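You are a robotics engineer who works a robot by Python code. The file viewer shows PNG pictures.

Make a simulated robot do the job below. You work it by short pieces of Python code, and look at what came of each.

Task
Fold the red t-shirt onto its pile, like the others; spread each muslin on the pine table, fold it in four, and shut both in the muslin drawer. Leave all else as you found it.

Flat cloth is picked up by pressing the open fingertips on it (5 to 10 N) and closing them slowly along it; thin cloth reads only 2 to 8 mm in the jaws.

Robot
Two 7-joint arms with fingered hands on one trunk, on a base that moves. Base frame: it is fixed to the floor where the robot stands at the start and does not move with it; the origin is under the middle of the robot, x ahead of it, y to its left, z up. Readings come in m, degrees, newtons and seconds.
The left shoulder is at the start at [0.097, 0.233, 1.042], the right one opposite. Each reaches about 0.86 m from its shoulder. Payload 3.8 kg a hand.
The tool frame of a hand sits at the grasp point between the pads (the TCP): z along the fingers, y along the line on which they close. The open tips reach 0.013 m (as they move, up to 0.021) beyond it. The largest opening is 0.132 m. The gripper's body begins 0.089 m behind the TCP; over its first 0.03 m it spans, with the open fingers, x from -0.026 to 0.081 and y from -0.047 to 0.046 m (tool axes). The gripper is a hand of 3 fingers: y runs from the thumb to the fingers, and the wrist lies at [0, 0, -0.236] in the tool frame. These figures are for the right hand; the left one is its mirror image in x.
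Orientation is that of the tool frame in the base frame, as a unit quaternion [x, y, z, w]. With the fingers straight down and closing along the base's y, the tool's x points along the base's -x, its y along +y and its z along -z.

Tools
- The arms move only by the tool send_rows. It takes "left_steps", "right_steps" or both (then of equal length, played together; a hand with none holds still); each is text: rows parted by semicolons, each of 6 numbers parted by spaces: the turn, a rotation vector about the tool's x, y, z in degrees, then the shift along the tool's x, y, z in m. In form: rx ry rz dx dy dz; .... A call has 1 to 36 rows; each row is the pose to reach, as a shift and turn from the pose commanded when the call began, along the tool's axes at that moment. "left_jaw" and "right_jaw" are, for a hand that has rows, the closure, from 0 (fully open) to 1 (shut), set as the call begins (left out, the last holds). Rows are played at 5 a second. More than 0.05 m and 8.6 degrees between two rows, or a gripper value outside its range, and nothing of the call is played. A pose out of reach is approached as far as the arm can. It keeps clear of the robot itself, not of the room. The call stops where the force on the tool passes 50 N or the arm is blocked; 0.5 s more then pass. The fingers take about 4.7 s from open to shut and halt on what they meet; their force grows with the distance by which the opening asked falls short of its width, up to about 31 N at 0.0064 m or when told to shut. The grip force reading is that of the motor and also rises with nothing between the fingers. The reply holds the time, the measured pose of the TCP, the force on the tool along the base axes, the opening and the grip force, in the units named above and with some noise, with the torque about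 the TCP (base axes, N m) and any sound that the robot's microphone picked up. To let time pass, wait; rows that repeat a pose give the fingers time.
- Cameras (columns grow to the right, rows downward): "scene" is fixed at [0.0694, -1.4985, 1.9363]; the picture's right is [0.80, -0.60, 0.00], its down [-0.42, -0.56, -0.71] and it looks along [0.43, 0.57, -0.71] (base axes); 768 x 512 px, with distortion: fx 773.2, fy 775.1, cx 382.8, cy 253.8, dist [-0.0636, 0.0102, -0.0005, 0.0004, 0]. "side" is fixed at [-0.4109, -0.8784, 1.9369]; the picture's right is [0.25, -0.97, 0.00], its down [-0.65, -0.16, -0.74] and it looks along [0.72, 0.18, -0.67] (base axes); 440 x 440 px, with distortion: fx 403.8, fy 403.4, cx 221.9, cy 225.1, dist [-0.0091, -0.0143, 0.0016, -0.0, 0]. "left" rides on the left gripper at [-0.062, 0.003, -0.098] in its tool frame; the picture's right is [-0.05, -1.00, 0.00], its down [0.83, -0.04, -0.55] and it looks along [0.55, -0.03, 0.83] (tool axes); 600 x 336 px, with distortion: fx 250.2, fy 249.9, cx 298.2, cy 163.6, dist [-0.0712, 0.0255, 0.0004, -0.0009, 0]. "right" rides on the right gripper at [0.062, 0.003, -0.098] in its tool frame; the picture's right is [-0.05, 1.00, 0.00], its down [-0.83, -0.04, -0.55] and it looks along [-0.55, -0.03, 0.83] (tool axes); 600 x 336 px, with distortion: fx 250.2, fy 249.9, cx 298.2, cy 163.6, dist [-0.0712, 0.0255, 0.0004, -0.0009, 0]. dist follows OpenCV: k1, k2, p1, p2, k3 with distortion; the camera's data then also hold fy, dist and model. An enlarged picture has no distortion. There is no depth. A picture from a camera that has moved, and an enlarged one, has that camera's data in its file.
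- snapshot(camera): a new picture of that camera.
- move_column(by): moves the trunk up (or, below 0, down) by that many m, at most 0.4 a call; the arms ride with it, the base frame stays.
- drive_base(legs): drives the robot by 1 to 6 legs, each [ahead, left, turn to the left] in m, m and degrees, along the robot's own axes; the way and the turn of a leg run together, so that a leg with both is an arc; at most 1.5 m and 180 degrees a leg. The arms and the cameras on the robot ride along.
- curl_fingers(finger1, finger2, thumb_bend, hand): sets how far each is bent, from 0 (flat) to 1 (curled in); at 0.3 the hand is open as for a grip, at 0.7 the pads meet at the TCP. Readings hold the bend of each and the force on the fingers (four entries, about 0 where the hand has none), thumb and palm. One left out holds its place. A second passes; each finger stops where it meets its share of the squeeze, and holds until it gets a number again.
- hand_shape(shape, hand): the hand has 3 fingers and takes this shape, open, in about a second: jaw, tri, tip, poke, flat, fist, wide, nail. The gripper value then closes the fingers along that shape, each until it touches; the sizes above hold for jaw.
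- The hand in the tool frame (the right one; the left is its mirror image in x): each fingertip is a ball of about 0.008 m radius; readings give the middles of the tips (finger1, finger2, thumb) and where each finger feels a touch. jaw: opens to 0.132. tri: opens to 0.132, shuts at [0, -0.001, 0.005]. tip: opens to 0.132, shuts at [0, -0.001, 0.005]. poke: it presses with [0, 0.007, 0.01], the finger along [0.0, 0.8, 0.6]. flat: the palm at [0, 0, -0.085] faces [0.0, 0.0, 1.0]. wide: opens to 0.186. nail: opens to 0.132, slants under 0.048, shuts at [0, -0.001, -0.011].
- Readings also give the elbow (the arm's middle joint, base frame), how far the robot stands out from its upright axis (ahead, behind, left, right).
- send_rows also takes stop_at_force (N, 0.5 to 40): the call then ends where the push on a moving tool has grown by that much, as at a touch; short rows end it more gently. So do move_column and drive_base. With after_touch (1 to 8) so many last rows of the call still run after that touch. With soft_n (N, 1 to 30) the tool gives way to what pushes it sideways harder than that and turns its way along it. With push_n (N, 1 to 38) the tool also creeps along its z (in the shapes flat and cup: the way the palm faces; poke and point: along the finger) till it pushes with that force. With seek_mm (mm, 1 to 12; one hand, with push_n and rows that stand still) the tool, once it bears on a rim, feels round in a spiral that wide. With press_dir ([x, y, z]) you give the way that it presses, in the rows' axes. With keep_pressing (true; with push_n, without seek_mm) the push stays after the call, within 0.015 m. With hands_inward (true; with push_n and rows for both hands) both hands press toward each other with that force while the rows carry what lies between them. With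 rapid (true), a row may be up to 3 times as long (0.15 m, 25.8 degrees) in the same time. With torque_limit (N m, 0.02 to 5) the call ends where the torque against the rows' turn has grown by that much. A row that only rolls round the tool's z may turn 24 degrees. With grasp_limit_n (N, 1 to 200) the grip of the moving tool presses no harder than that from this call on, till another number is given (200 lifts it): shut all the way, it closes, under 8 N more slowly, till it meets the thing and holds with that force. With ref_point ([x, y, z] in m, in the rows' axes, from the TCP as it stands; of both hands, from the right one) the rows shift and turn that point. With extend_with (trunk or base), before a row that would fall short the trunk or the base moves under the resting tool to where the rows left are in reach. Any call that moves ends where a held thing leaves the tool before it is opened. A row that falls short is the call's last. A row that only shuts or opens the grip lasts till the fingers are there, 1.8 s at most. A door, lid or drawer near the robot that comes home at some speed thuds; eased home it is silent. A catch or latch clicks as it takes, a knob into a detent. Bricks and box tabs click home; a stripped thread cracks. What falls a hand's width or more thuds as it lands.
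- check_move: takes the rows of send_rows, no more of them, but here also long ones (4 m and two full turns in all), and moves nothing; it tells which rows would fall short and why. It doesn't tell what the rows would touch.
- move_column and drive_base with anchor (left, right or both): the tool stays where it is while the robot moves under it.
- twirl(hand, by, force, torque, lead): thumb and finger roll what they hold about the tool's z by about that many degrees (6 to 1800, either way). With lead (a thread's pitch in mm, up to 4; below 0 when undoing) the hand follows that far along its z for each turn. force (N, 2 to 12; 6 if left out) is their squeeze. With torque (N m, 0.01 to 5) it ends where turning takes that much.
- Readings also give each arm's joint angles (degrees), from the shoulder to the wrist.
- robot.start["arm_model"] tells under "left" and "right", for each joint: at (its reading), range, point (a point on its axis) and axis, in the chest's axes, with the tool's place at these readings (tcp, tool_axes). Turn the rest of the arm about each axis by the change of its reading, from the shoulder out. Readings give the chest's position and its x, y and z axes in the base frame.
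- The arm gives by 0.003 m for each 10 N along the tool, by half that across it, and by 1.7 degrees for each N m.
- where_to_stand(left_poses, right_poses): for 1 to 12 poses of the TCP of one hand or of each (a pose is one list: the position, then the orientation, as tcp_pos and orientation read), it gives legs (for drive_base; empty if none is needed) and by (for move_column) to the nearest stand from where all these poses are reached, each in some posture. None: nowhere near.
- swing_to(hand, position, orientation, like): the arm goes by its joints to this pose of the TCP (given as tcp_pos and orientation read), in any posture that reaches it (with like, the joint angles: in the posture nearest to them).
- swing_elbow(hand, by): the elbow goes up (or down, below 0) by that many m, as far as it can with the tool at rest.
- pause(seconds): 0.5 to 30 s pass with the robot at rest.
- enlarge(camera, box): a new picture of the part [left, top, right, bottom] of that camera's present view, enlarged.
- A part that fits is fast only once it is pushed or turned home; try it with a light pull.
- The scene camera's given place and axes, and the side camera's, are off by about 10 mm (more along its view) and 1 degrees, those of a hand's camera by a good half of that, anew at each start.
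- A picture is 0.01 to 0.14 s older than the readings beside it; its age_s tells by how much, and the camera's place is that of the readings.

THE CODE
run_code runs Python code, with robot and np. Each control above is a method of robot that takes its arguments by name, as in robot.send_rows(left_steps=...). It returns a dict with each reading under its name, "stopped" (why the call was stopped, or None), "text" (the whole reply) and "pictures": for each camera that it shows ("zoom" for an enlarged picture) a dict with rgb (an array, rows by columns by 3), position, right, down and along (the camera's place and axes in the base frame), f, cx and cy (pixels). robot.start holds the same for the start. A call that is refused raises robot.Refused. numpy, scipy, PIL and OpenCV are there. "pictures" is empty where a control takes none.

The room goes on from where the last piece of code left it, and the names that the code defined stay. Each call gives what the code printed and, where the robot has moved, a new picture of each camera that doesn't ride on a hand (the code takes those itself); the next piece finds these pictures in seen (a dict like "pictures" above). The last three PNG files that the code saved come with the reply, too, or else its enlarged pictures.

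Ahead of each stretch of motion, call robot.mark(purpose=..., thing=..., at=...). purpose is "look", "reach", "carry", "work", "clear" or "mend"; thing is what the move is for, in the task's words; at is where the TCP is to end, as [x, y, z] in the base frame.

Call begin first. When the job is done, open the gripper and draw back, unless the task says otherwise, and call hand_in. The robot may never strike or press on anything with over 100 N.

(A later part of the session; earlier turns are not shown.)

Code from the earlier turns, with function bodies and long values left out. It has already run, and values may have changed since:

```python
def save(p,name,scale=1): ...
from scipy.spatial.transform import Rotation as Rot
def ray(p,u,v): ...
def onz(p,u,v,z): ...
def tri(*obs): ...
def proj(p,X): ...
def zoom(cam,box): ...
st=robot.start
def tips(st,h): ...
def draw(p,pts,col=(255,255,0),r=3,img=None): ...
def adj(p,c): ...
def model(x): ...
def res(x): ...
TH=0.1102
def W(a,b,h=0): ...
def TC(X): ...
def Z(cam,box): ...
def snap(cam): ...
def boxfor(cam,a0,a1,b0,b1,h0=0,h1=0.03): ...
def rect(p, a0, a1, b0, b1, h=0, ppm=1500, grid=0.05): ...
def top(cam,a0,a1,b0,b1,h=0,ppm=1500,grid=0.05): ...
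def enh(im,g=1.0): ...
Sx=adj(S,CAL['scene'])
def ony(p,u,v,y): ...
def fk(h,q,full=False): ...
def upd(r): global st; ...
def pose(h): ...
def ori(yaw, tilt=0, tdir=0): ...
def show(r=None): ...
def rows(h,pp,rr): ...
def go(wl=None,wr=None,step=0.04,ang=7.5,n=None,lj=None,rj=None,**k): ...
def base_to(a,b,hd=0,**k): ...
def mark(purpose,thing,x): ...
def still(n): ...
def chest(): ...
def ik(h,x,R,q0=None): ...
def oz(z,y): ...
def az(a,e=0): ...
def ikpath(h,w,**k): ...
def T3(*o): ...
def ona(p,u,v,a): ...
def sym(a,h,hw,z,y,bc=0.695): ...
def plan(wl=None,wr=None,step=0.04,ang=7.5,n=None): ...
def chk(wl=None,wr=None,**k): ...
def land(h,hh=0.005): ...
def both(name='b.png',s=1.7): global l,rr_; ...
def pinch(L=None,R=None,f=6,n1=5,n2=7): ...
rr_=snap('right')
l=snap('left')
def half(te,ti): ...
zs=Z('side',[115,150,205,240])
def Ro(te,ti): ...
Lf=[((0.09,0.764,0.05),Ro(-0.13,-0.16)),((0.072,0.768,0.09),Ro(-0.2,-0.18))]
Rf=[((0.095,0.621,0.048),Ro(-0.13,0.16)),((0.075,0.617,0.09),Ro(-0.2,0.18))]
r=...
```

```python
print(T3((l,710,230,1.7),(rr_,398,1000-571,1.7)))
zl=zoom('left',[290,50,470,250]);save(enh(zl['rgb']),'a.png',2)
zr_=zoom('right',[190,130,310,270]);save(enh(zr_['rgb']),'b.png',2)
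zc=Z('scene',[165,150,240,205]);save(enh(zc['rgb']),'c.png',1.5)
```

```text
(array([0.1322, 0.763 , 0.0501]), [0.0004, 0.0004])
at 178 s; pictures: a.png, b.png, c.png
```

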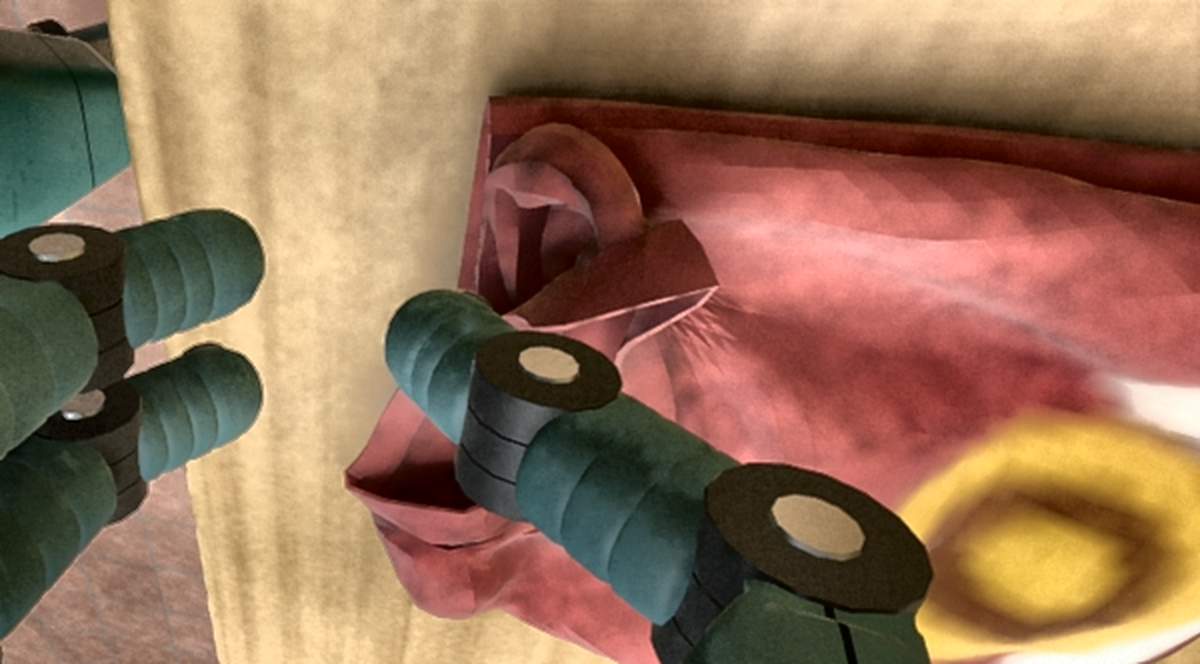

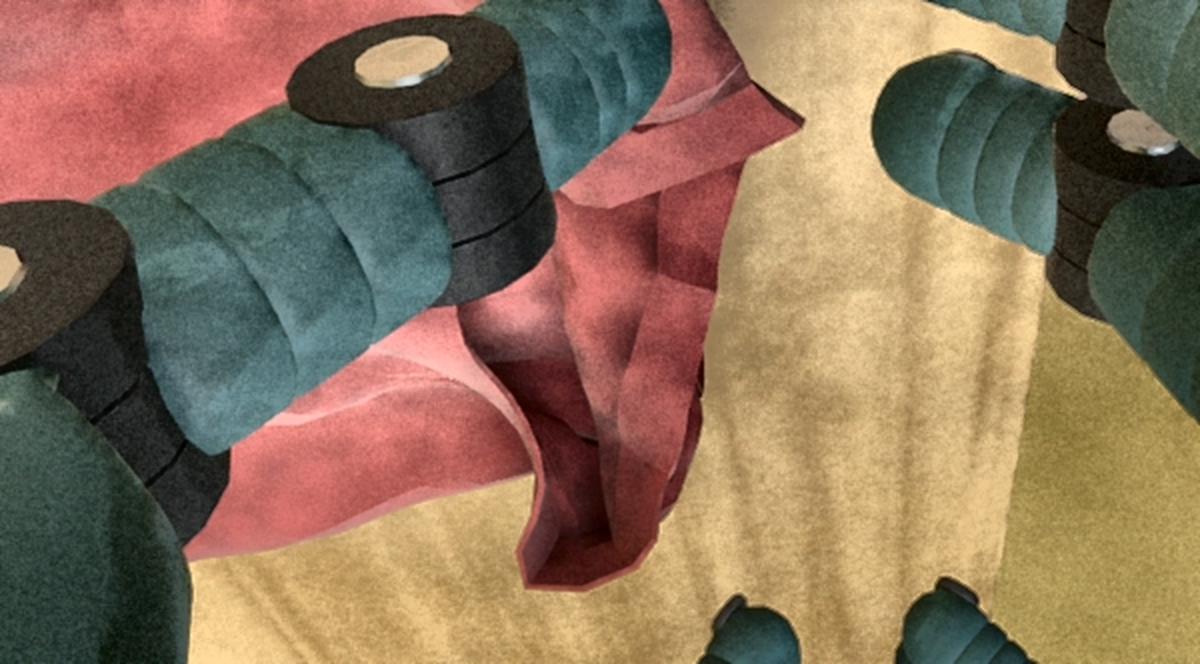

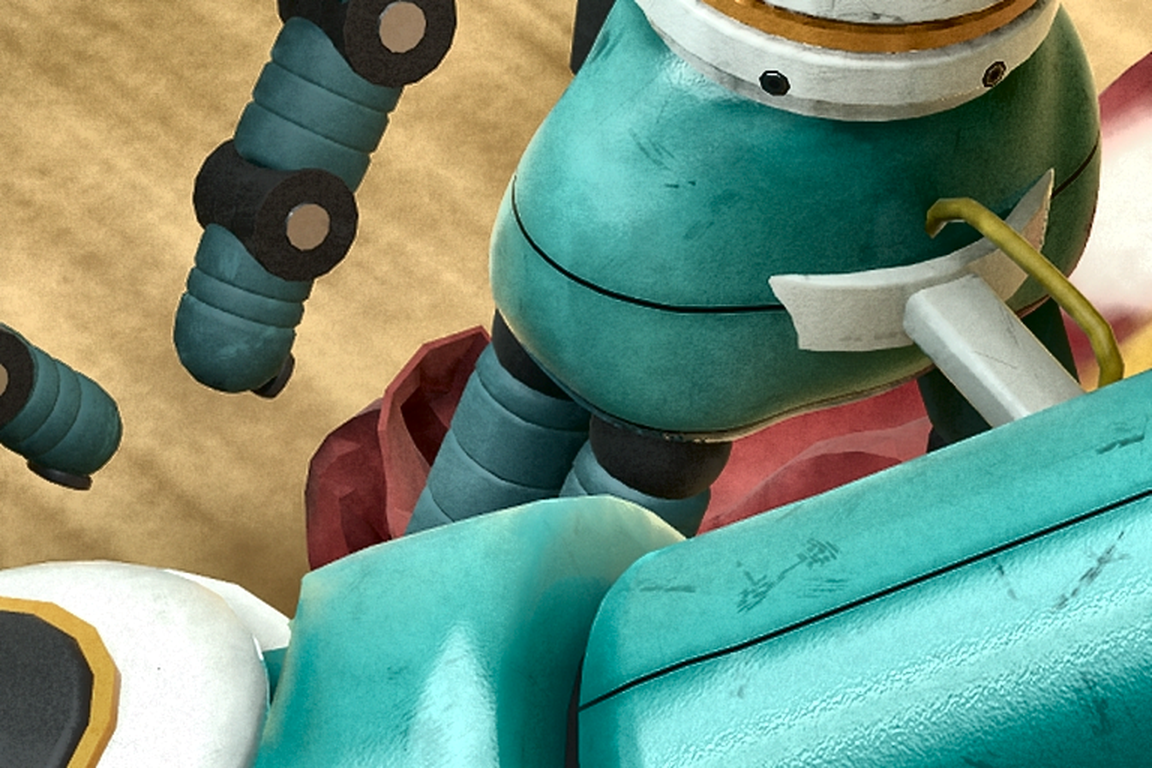

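```python
for uv in[(160,246),(60,305),(110,276)]: print(TC(onz(Sx,*uv,0)))
_chest=chest
def with_base(a,b,hd):
    global chest
    x,y,t=st['robot x, y, heading'];Cp,Cr=_chest();R0=Rot.from_euler('z',t,degrees=True);R1=Rot.from_euler('z',np.degrees(TH)+hd,degrees=True)
    o=W(a,b);o[2]=0;Cp2=o+(R1*R0.inv()).apply(Cp-[x,y,0]);Cr2=(R1*R0.inv()).as_matrix()@Cr
    chest=lambda:(Cp2,Cr2)
def segs(h,q,x,R):
    Cp,Cr=chest();P,Rt,pts=fk(h,q,True);p=[TC(Cp+Cr@pts[i]) for i in(1,3,5)]+[TC(Cp+Cr@P)];return p
def sd(A,B):
    t=np.linspace(0,1,12)[:,None];a=np.vstack([A[i]*(1-t)+A[i+1]*t for i in(1,2)]);b=np.vstack([B[i]*(1-t)+B[i+1]*t for i in(1,2)])
    return np.linalg.norm(a[:,None]-b[None],axis=2).min()
for B in[(-0.2,0.92,0),(-0.2,1.0,0),(-0.25,0.88,25),(-0.24,0.95,15)]:
    with_base(*B);print(B)
    for b,h,t in[(1.2,0.22,10),(1.055,0.05,25)]:
        ql,el=ik('left',(0.17,b,h),oz([0.15,np.tan(np.radians(t)),-1],[-1,0,0]),[115,60,-60,120,-80,90,40]);qr,er=ik('right',(0.335,b,h),oz([0,np.tan(np.radians(t)),-1],[1,0,0]),[125,30,-85,60,-80,80,-100])
        A=segs('left',ql,0,0);Bq=segs('right',qr,0,0);print('  ',ql,el,qr,er,round(sd(A,Bq),3),'elbowL',A[1])
chest=_chest
```

```text
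[ 0.3027  1.5061 -0.796 ]
[-0.0974  1.5004 -0.796 ]
[ 0.0948  1.5008 -0.796 ]
(-0.2, 0.92, 0)
   [132.  94. -59. 130. -63. 112.  70.] 0.0 [ 151.   -7.  -82.   11.  -63.   89. -127.] 30.6 0.147 elbowL [0.0345 1.4263 0.3557]
   [123.  49. -79. 131. -83. 109. 107.] 0.0 [ 121.   33.  -76.   80.  -79.   67. -109.] 0.0 0.166 elbowL [0.2039 1.246  0.2917]
(-0.2, 1.0, 0)
   [136.  77. -60. 129. -62. 111.  86.] 0.0 [ 148.    2.  -75.   18.  -70.   99. -127.] 0.1 0.15 elbowL [0.1065 1.446  0.3728]
   [128.  35. -82. 118. -81. 108. 109.] 0.0 [ 117.   46.  -75.   91.  -78.   67. -111.] 0.0 0.161 elbowL [0.2155 1.2439 0.3002]
(-0.25, 0.88, 25)
   [132.  57. -64.  99. -82. 109.  47.] 0.0 [ 143.   14.  -81.   11.  -73.   98. -125.] 7.3 0.146 elbowL [-0.0592  1.3629  0.3515]
   [127.  27. -80. 102. -97. 107.  74.] 0.0 [ 115.   64.  -78.   93.  -79.   63. -101.] 0.0 0.167 elbowL [0.0421 1.2383 0.2848]
(-0.24, 0.95, 15)
   [133.  63. -63. 111. -75. 111.  64.] 0.0 [ 144.   12.  -78.   18.  -73.   99. -125.] 0.1 0.146 elbowL [0.0073 1.4156 0.3594]
   [128.  27. -80. 105. -91. 109.  87.] 0.0 [ 115.   59.  -76.   93.  -78.   65. -107.] 0.0 0.164 elbowL [0.1093 1.2505 0.2906]
at 178 s; pictures: none, as the robot has not moved
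```

```python
Lw=[((0.13,0.762,0.095),Ro(-0.1,-0.13)),((0.182,0.757,0.075),Ro(-0.05,-0.1))]
Rw=[((0.17,0.615,0.10),Ro(-0.1,0.13)),((0.265,0.617,0.07),Ro(0,0.06))]
if chk(Lw,Rw):
    mark('reach','red t-shirt',(0.265,0.617,0.02))
    r=go(Lw,Rw,step=0.022,rj=0.6);show(r)
    l=snap('left');rr_=snap('right')
    save(np.vstack([draw(l,land('left',0.03)),draw(rr_,land('right',0.008))]),'b.png',1.7)
    save(np.hstack([enh(rect(l,0.02,0.34,0.56,0.82,0.012,2000,0.02)),enh(rect(rr_,0.02,0.34,0.56,0.82,0.012,2000,0.02))]),'a.png')
```

```text
5 rows: every row is in reach
left tc [0.183 0.757 0.076] y [-1.   -0.    0.05] z [-0.05 -0.1  -0.99] F [-0.2, -0.1, -0.1] gap 0.0178 gf 0.1 q [117.7, 58.2, -66.6, 124.6, -76.3, 88.1, 93.4]
right tc [0.265 0.618 0.069] y [-1.   -0.    0.01] z [-0.01  0.05 -1.  ] F [-0.2, 0.1, 0.1] gap 0.0524 gf 0.2 q [128.1, 61.2, -83.7, 112.0, -75.2, 81.5, 78.0]
t 180.2 base [0.2334, -0.3074, 7.0] chest [0.2821, -0.2993, 1.0315]
at 180 s; pictures: scene, side, b.png, a.png
```

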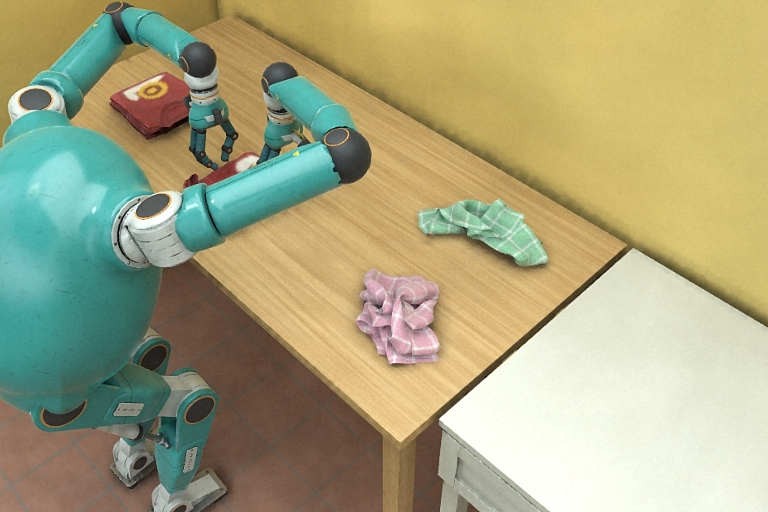

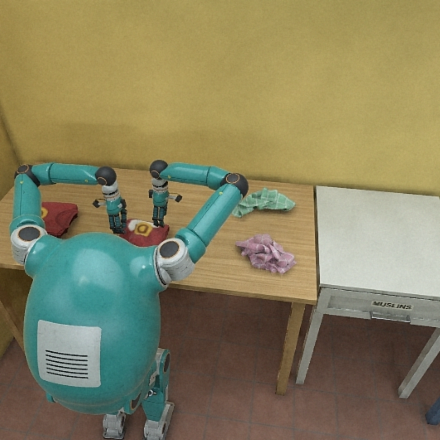

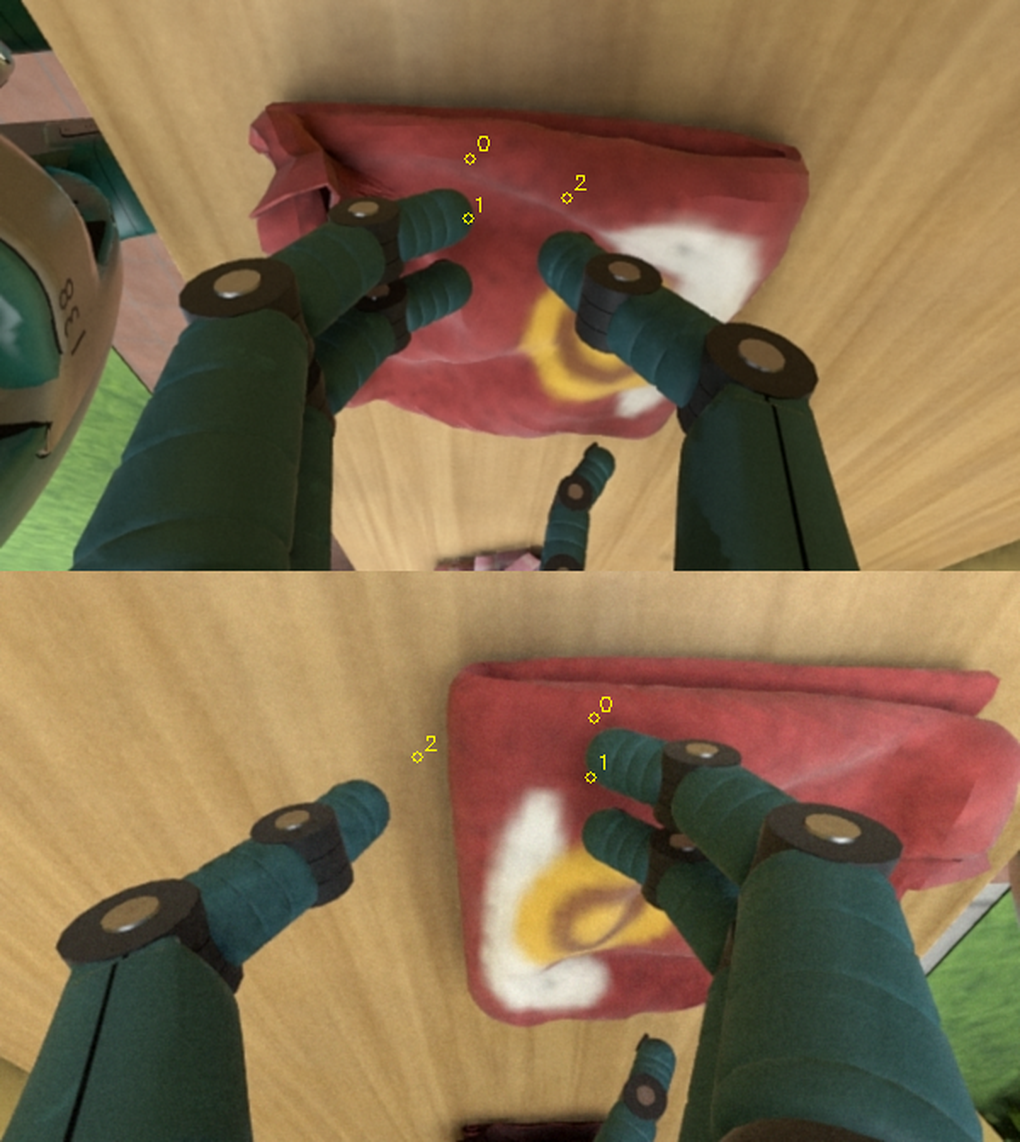

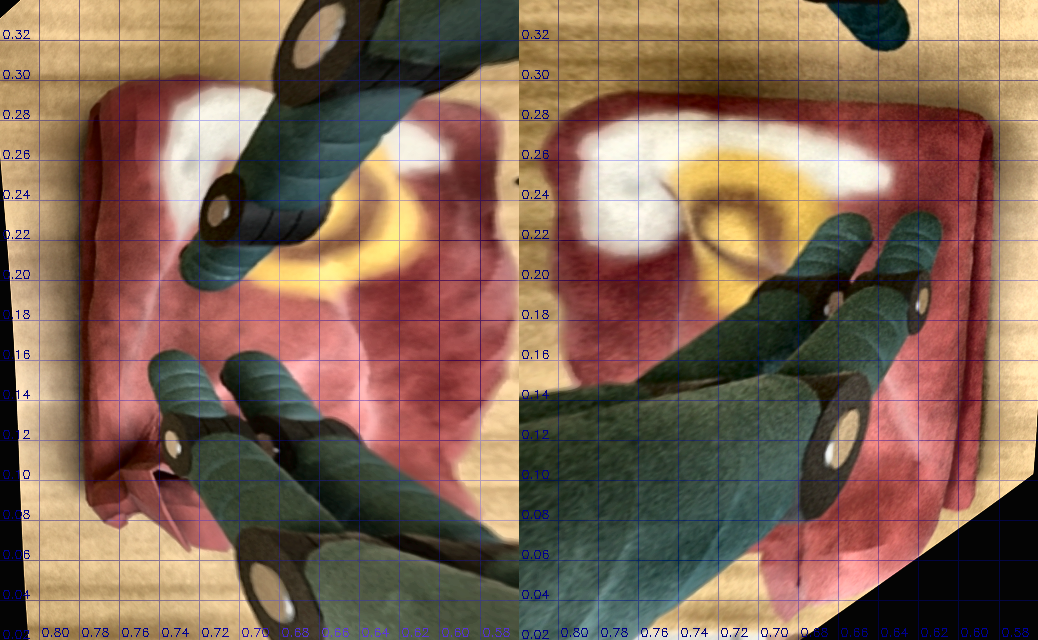

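```python
r=go([((0.178,0.756,0.046),None)],[((0.274,0.617,0.022),Ro(0,0.02))],step=0.009,rj=0.7)
Lw=[((0.14,0.755,0.04),Ro(-0.08,-0.1)),((0.10,0.752,0.036),Ro(-0.15,-0.1)),((0.08,0.75,0.03),Ro(-0.2,-0.1))]
if chk(Lw):
    mark('work','red t-shirt',Lw[-1][0])
    r=go(Lw,step=0.012);show(r)
    both()
```

```text
3 rows: every row is in reach
left tc [0.08 0.75 0.03] y [-0.98  0.02  0.19] z [-0.19 -0.1  -0.98] F [2.5, -1.1, 1.2] gap 0.0183 gf 0.1 q [113.3, 54.1, -69.3, 137.9, -76.8, 82.1, 107.7]
right tc [0.273 0.617 0.023] y [-1.  0.  0.] z [-0.    0.02 -1.  ] F [-1.0, 0.9, 4.1] gap 0.0398 gf 0.0 q [125.4, 58.5, -87.9, 111.0, -80.2, 78.3, 79.0]
t 184.2 base [0.2334, -0.3074, 7.0] chest [0.282, -0.2993, 1.0311]
at 184 s; pictures: scene, side, b.png
```

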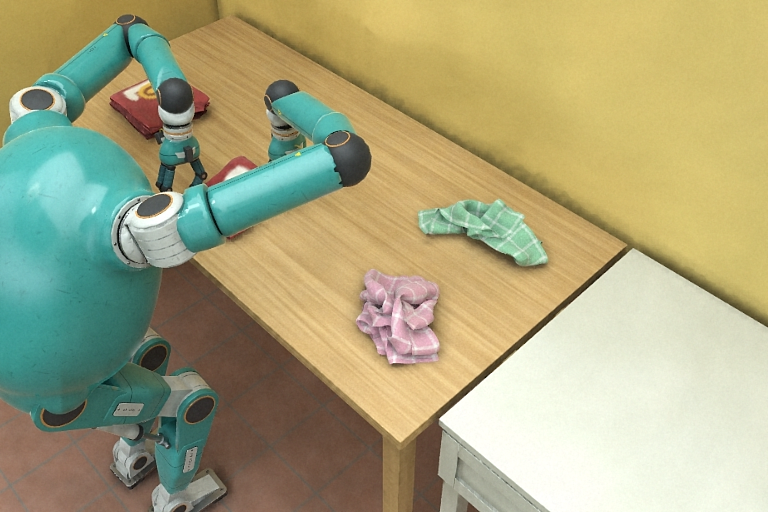

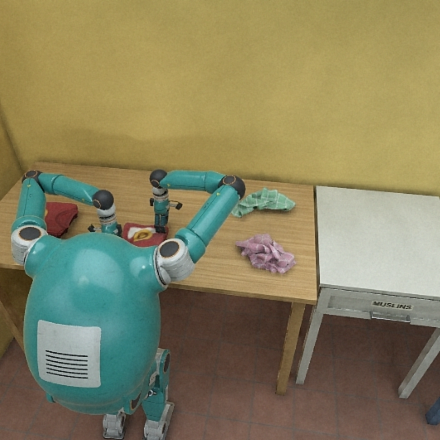

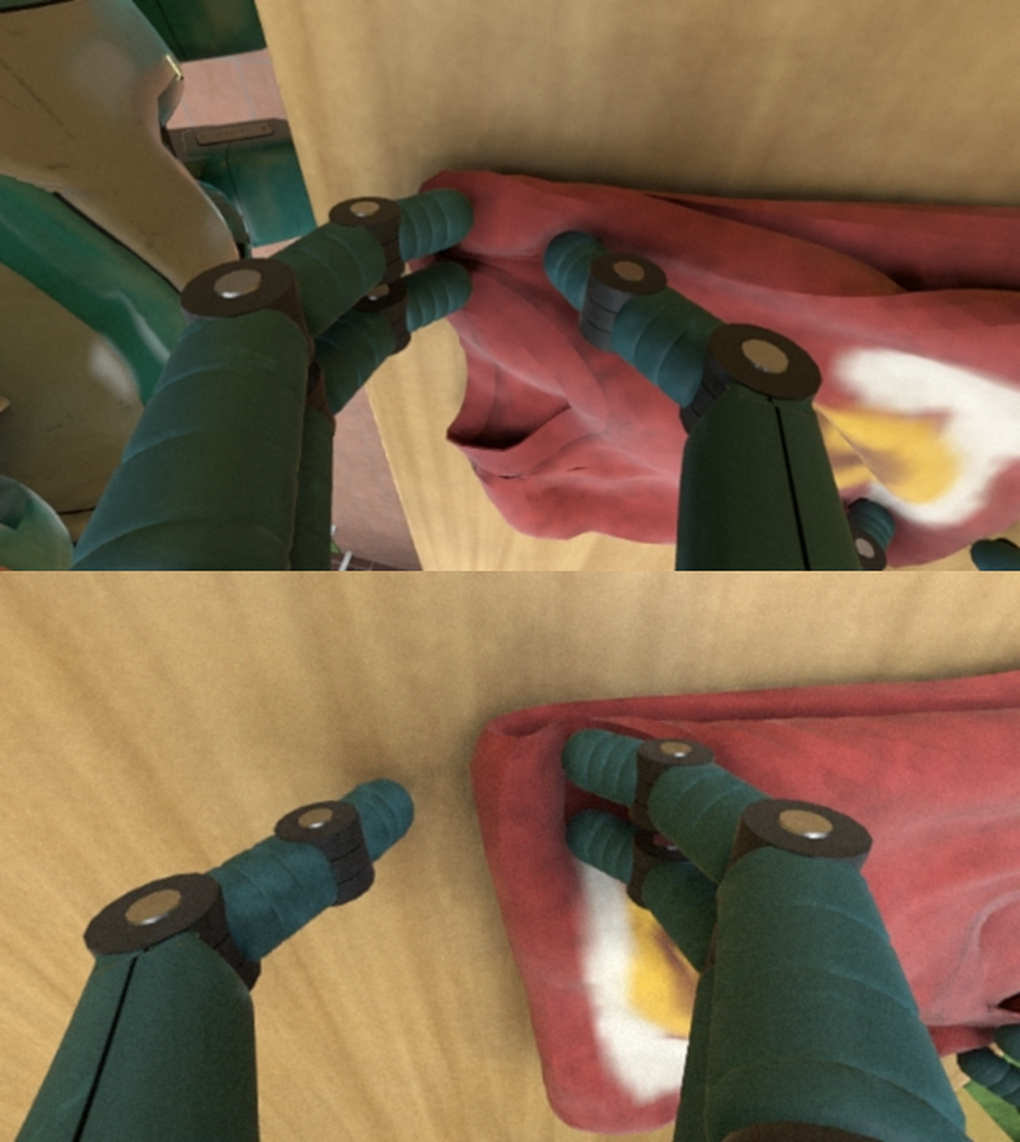

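```python
Lw=[((0.085,0.752,0.065),Ro(-0.18,-0.1)),((0.16,0.755,0.095),Ro(-0.08,-0.1)),((0.255,0.755,0.075),Ro(0,-0.06))]
if chk(Lw):
    mark('reach','red t-shirt',(0.26,0.755,0.022))
    r=go(Lw,step=0.02,lj=0.7);show(r)
    l=snap('left');rr_=snap('right')
    save(np.vstack([draw(l,land('left',0.008)),rr_['rgb']]),'b.png',1.7)
    save(np.hstack([enh(rect(l,0.0,0.34,0.54,0.82,0.012,2000,0.02)),enh(top('scene',0.0,0.34,0.54,0.82,0.012,2000,0.02))]),'a.png')
```

```text
6 rows: every row is in reach
left tc [0.256 0.755 0.074] y [-1.    0.    0.01] z [-0.01 -0.06 -1.  ] F [-0.4, 0.1, 0.2] gap 0.0407 gf 0.0 q [118.3, 54.4, -68.6, 110.8, -80.6, 91.7, 82.8]
right tc [0.273 0.617 0.023] y [-1.  0.  0.] z [-0.    0.02 -1.  ] F [-0.2, 0.2, 3.2] gap 0.0396 gf 0.1 q [125.4, 58.5, -87.9, 111.0, -80.3, 78.3, 79.0]
t 187.0 base [0.2334, -0.3074, 7.0] chest [0.2819, -0.2993, 1.0313]
at 187 s; pictures: scene, side, b.png, a.png
```

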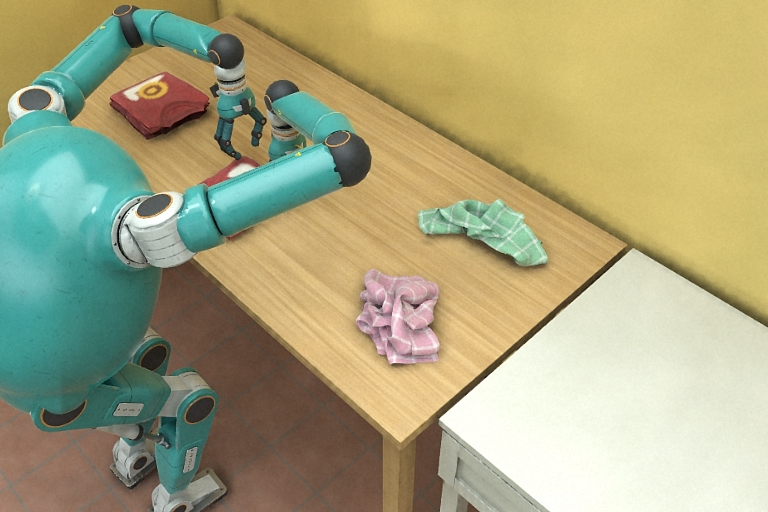

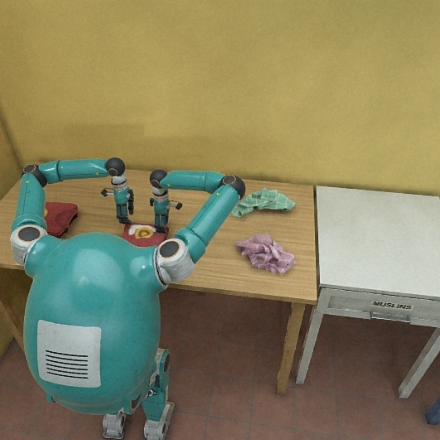

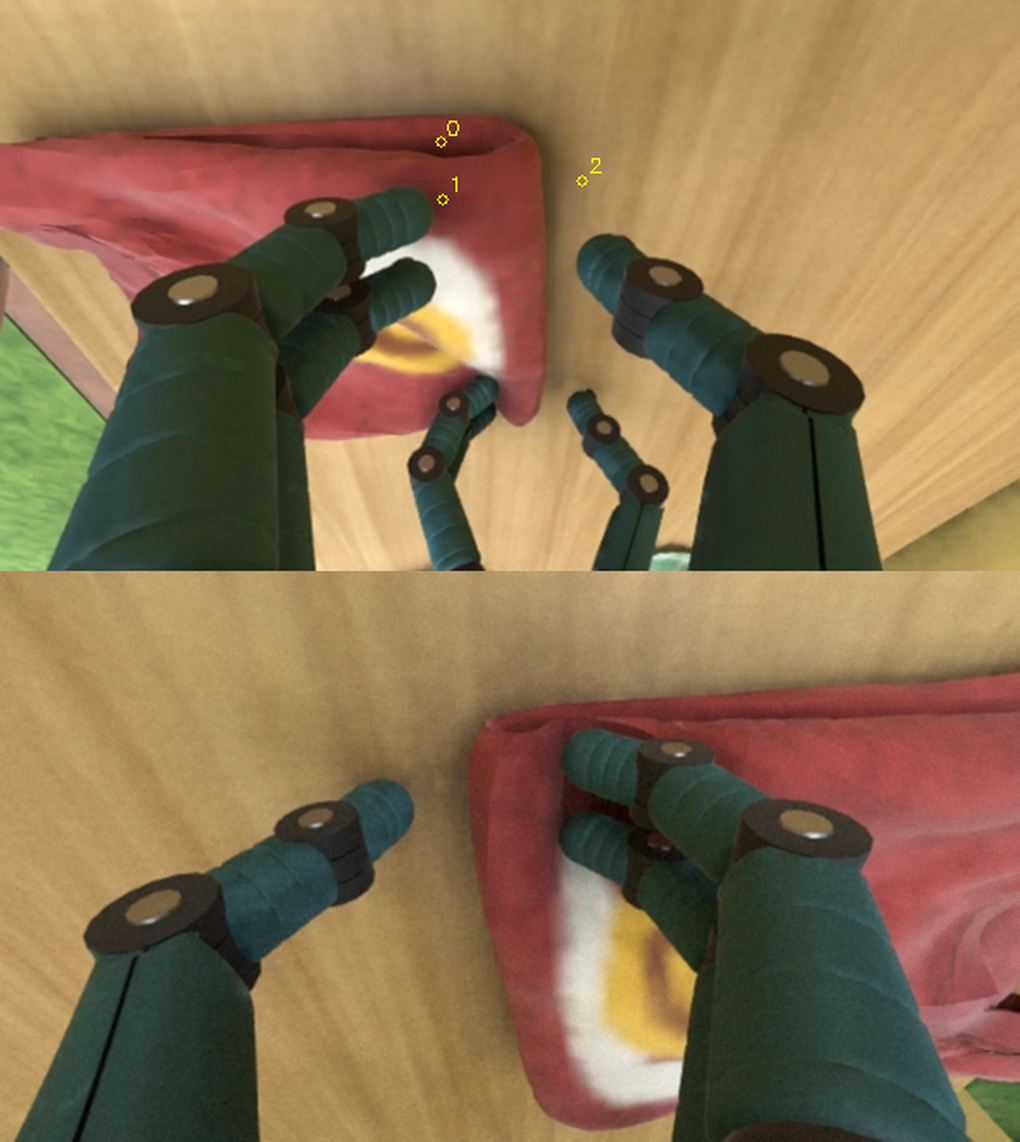

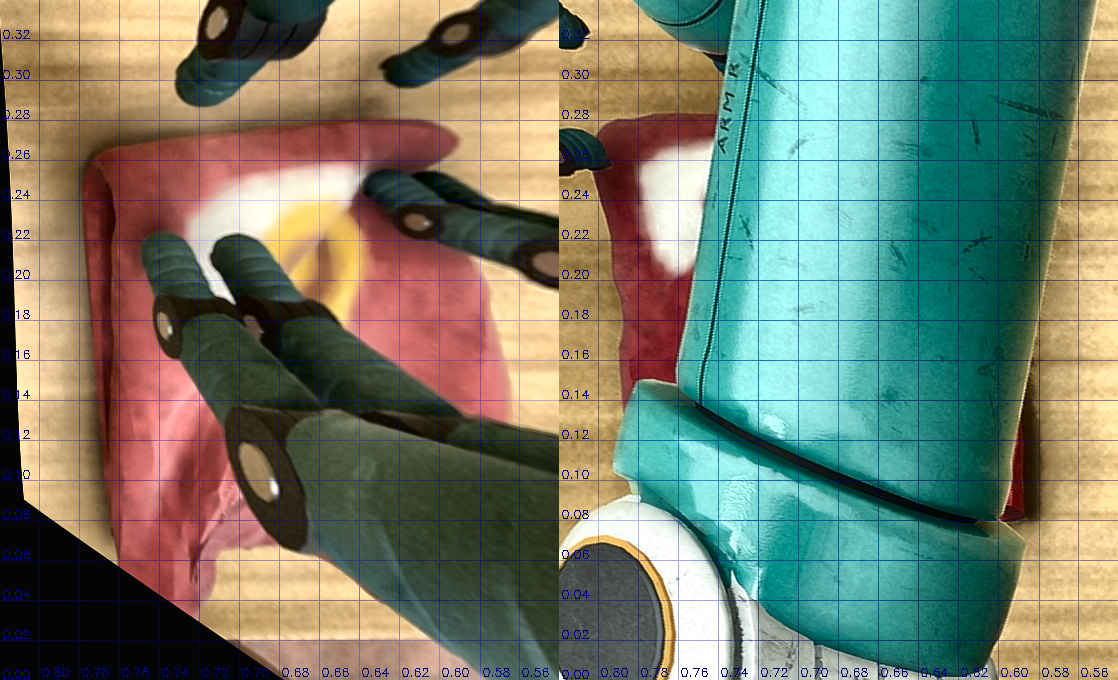

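```python
r=go([((0.26,0.749,0.04),Ro(0,-0.03)),((0.26,0.749,0.021),None)],[((0.273,0.617,0.0215),None),((0.273,0.617,0.021),None)],step=0.012)
show(r)
r=upd(robot.send_rows(left_steps=still(9),right_steps=still(9),left_jaw=1,right_jaw=1,grasp_limit_n=16));show(r);print(st['left_fingertips'],st['right_fingertips'])
both()
```

```text
left tc [0.259 0.748 0.024] y [-1. -0. -0.] z [ 0.   -0.04 -1.  ] F [-0.2, 0.5, 4.8] gap 0.0411 gf 0.1 q [114.4, 51.5, -72.1, 110.3, -86.8, 88.7, 84.0]
right tc [0.273 0.617 0.023] y [-1.  0.  0.] z [-0.    0.02 -1.  ] F [-0.7, 0.5, 5.3] gap 0.0392 gf 0.1 q [125.3, 58.5, -87.9, 110.8, -80.3, 78.2, 78.9]
t 188.8 base [0.2334, -0.3074, 7.0] chest [0.2815, -0.2994, 1.0313]
left tc [0.259 0.748 0.024] y [-1.   -0.   -0.01] z [ 0.01 -0.03 -1.  ] F [-0.4, 0.0, 5.6] gap 0.0013 gf 16.6 q [114.6, 51.3, -72.2, 110.4, -87.2, 88.9, 84.3]
right tc [0.273 0.617 0.022] y [-1. -0.  0.] z [-0.    0.02 -1.  ] F [-1.2, 0.4, 5.8] gap 0.0033 gf 16.7 q [125.2, 58.5, -88.0, 111.1, -80.6, 78.1, 79.0]
t 192.9 base [0.2334, -0.3074, 7.0] chest [0.2814, -0.2994, 1.0313]
[[-0.0126, 0.0088, 0.0054], [0.0125, 0.0047, 0.0054], [0.0002, -0.0109, 0.0044]] [[0.0121, 0.0112, 0.0048], [-0.0115, 0.0123, 0.0038], [0.0, -0.0083, 0.0049]]
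at 193 s; pictures: scene, side, b.png
```

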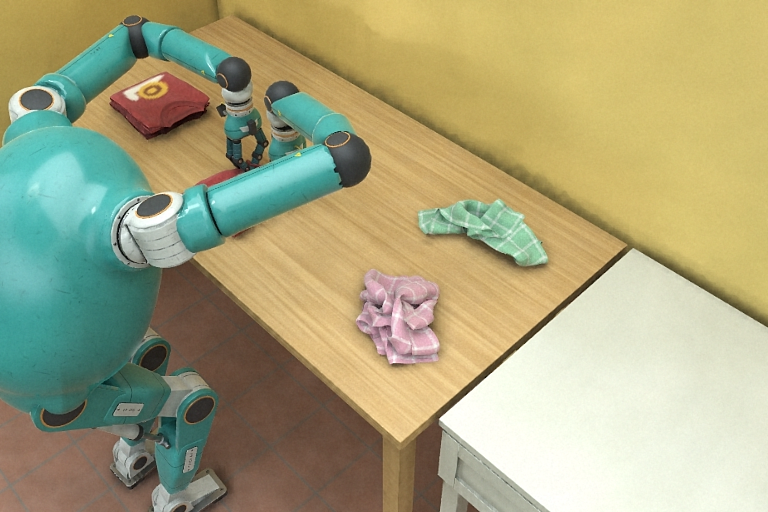

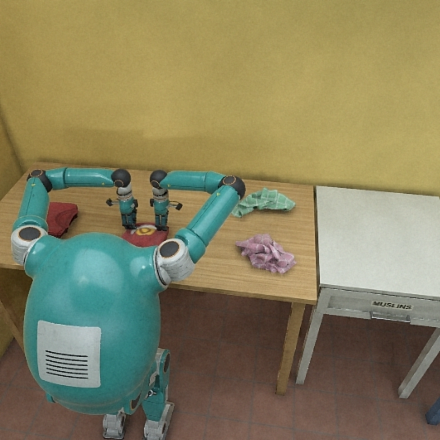

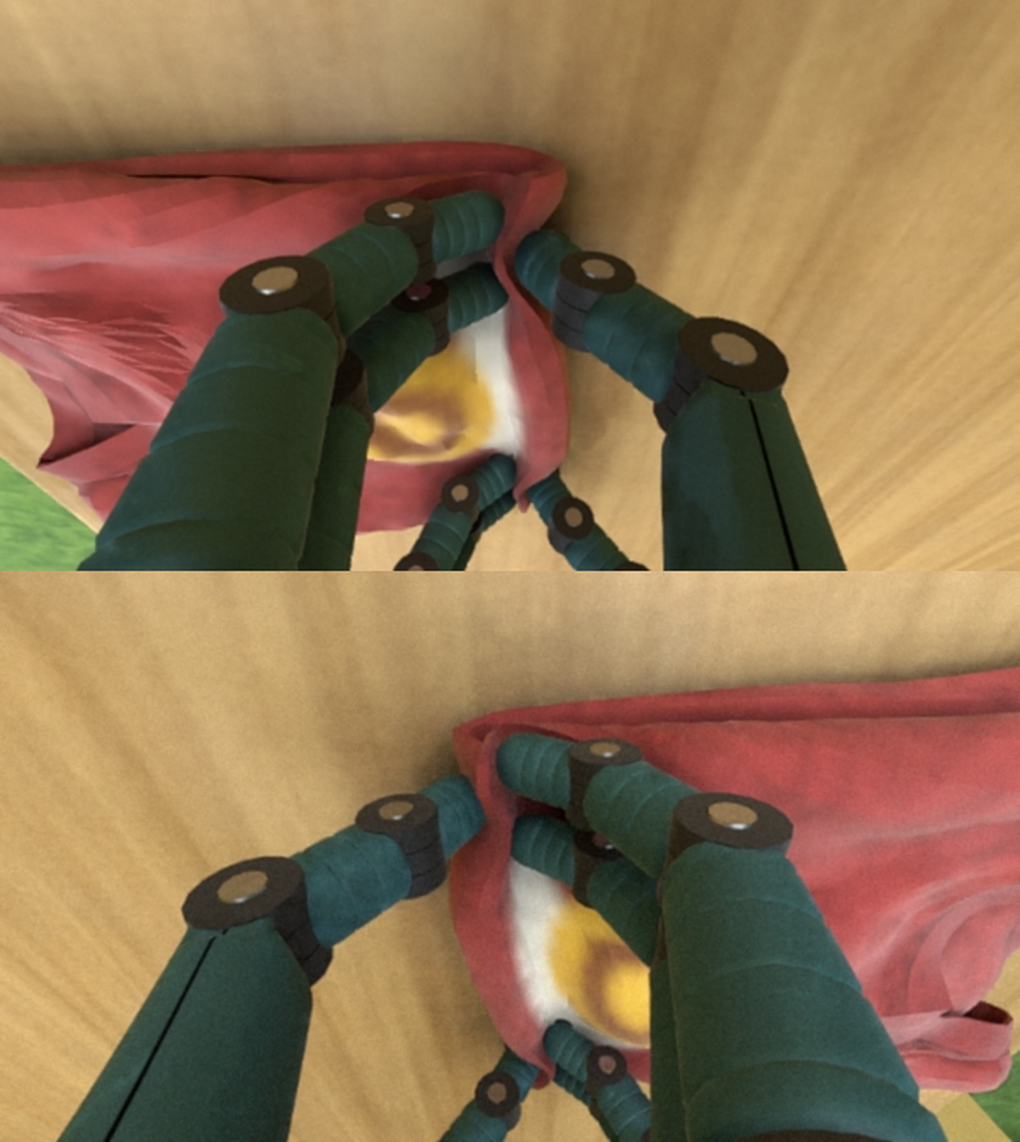

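```python
def pair(c,ang,sep,te,ti=0.1,yawoff=0):
    # centre c (a,b,h); ang = turn from the pick-up attitude; te = lean toward the fold side
    Rz=Rot.from_euler('z',ang,degrees=True);u=Rz.apply([0,1,0])
    L=(np.array(c)+u*sep/2,oz(Rz.apply([te,-ti,-1]),Rz.apply([-1,0,0])))
    R=(np.array(c)-u*sep/2,oz(Rz.apply([te,ti,-1]),Rz.apply([-1,0,0])))
    return L,R
for B in[(-0.27,0.88,35),(-0.28,0.88,45),(-0.27,0.85,45),(-0.27,0.86,55)]:
    with_base(*B);print(B);ql=[115,60,-60,120,-80,90,110];qr=[125,60,-85,100,-80,80,20]
    for c,te in[((0.253,1.0,0.29),0.4),((0.253,1.12,0.16),0.15),((0.253,1.215,0.06),0.0)]:
        L,R=pair(c,90,0.132,te)
        ql,el=ik('left',*L,ql);qr,er=ik('right',*R,qr)
        A=segs('left',ql,0,0);Bq=segs('right',qr,0,0);print('  ',ql,el,qr,er,round(sd(A,Bq),3),'elbowL',A[1],'shR',Bq[0])
chest=_chest
```

```text
(-0.27, 0.88, 35)
   [163.   5. -82.  46. -74. 112. 129.] 0.0 [135.  81. -69.  82. -61.  98. -13.] 0.0 0.133 elbowL [-0.0594  1.0918  0.431 ] shR [-0.0601  0.7455  0.2466]
   [142.  31. -83.  80. -77.  93. 134.] 0.0 [129.  57. -78.  68. -70.  93. -12.] 0.0 0.135 elbowL [-0.0659  1.2729  0.3724] shR [-0.0594  0.7454  0.2445]
   [128.  43. -85.  84. -80.  81. 123.] 0.0 [127.  23. -84.  22. -75.  96. -29.] 0.1 0.128 elbowL [-0.1     1.3503  0.3084] shR [-0.0592  0.7453  0.2438]
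(-0.28, 0.88, 45)
   [167. -15. -70.  15. -87. 112. 109.] 6.6 [136.  96. -71.  88. -60. 100. -13.] 0.0 0.133 elbowL [-0.101   1.0183  0.3909] shR [-0.05    0.784   0.2469]
   [139.  14. -71.  62. -87. 100. 124.] 0.0 [128.  74. -79.  79. -69.  93.  -9.] 0.0 0.134 elbowL [-0.0917  1.2334  0.3378] shR [-0.0491  0.784   0.2442]
   [124.  24. -73.  65. -90.  89. 114.] 0.0 [123.  49. -84.  51. -74.  92. -16.] 0.0 0.134 elbowL [-0.1197  1.3077  0.2669] shR [-0.0487  0.7838  0.2425]
(-0.27, 0.85, 45)
   [164.  -7. -76.  28. -81. 112. 114.] 0.1 [136.  92. -71.  88. -61.  98. -10.] 0.0 0.13 elbowL [-0.0868  1.0343  0.4042] shR [-0.04    0.754   0.2469]
   [141.  19. -77.  66. -82.  96. 123.] 0.0 [128.  69. -79.  76. -69.  92.  -8.] 0.0 0.127 elbowL [-0.0961  1.2226  0.3537] shR [-0.0391  0.754   0.2442]
   [127.  29. -78.  67. -84.  86. 111.] 0.0 [124.  42. -85.  42. -74.  93. -18.] 0.0 0.134 elbowL [-0.1259  1.2941  0.2887] shR [-0.0388  0.7538  0.2428]
(-0.27, 0.86, 55)
   [ 167.  -20.  -44.   17. -111.  111.  105.] 14.9 [138. 110. -73.  95. -60. 102.  -9.] 0.0 0.141 elbowL [-0.1192  1.0043  0.385 ] shR [-0.0271  0.8053  0.2476]
   [ 134.   -3.  -49.   48. -112.  109.  111.] 0.0 [127.  89. -81.  88. -68.  91.  -5.] 0.0 0.137 elbowL [-0.1032  1.1738  0.2922] shR [-0.0259  0.8055  0.2438]
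   [ 120.    5.  -50.   48. -112.  100.   99.] 0.0 [121.  65. -86.  66. -72.  89.  -9.] 0.0 0.13 elbowL [-0.1274  1.2353  0.2285] shR [-0.0253  0.8053  0.2418]
at 193 s; pictures: none, as the robot has not moved
```

```python
def base_to(a,b,hd=0):
    x,y,t=st['robot x, y, heading'];d=W(a,b)[:2]-[x,y];dt=np.degrees(TH)+hd-t;t=np.radians(t+dt/2);k=1/np.sinc(np.radians(dt)/2/np.pi)
    return [float(k*d@[np.cos(t),np.sin(t)]),float(k*d@[-np.sin(t),np.cos(t)]),float(dt)]
def base_tc(): return TC([*st['robot x, y, heading'][:2],0])[:2].round(3),round(st['robot x, y, heading'][2]-np.degrees(TH),1)
wp=[pair((0.258,0.682,0.09),6,0.132,0.05,0.06),pair((0.245,0.675,0.20),8,0.132,0.2,0.1),pair((0.26,0.62,0.30),45,0.132,0.3,0.12)]
Lw=[w[0] for w in wp];Rw=[w[1] for w in wp]
if chk(Lw,Rw):
    mark('carry','red t-shirt',(0.187,1.215,0.06))
    r=go(Lw,Rw,step=0.018,ang=4);show(r)
    both()
    zs=Z('side',[90,130,230,270]);save(enh(zs['rgb']),'c.png',2)
    zc=Z('scene',[170,20,410,180]);save(enh(zc['rgb']),'a.png',1.4)
```

```text
10 rows: every row is in reach
left tc [0.214 0.668 0.298] y [-0.65 -0.7  -0.28] z [ 0.28  0.12 -0.95] F [0.8, -0.4, -0.3] gap 0.0007 gf 15.7 q [156.1, 37.8, -71.9, 92.7, -68.2, 108.0, 136.7]
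right tc [0.307 0.573 0.298] y [-0.7  -0.65 -0.29] z [ 0.12  0.29 -0.95] F [-1.4, 0.9, -0.3] gap 0.0026 gf 15.7 q [139.4, 71.1, -66.1, 93.5, -61.9, 97.3, 18.8]
t 197.7 base [0.2334, -0.3074, 7.0] chest [0.2822, -0.2991, 1.0308]
at 199 s; pictures: scene, side, b.png, c.png, a.png
```

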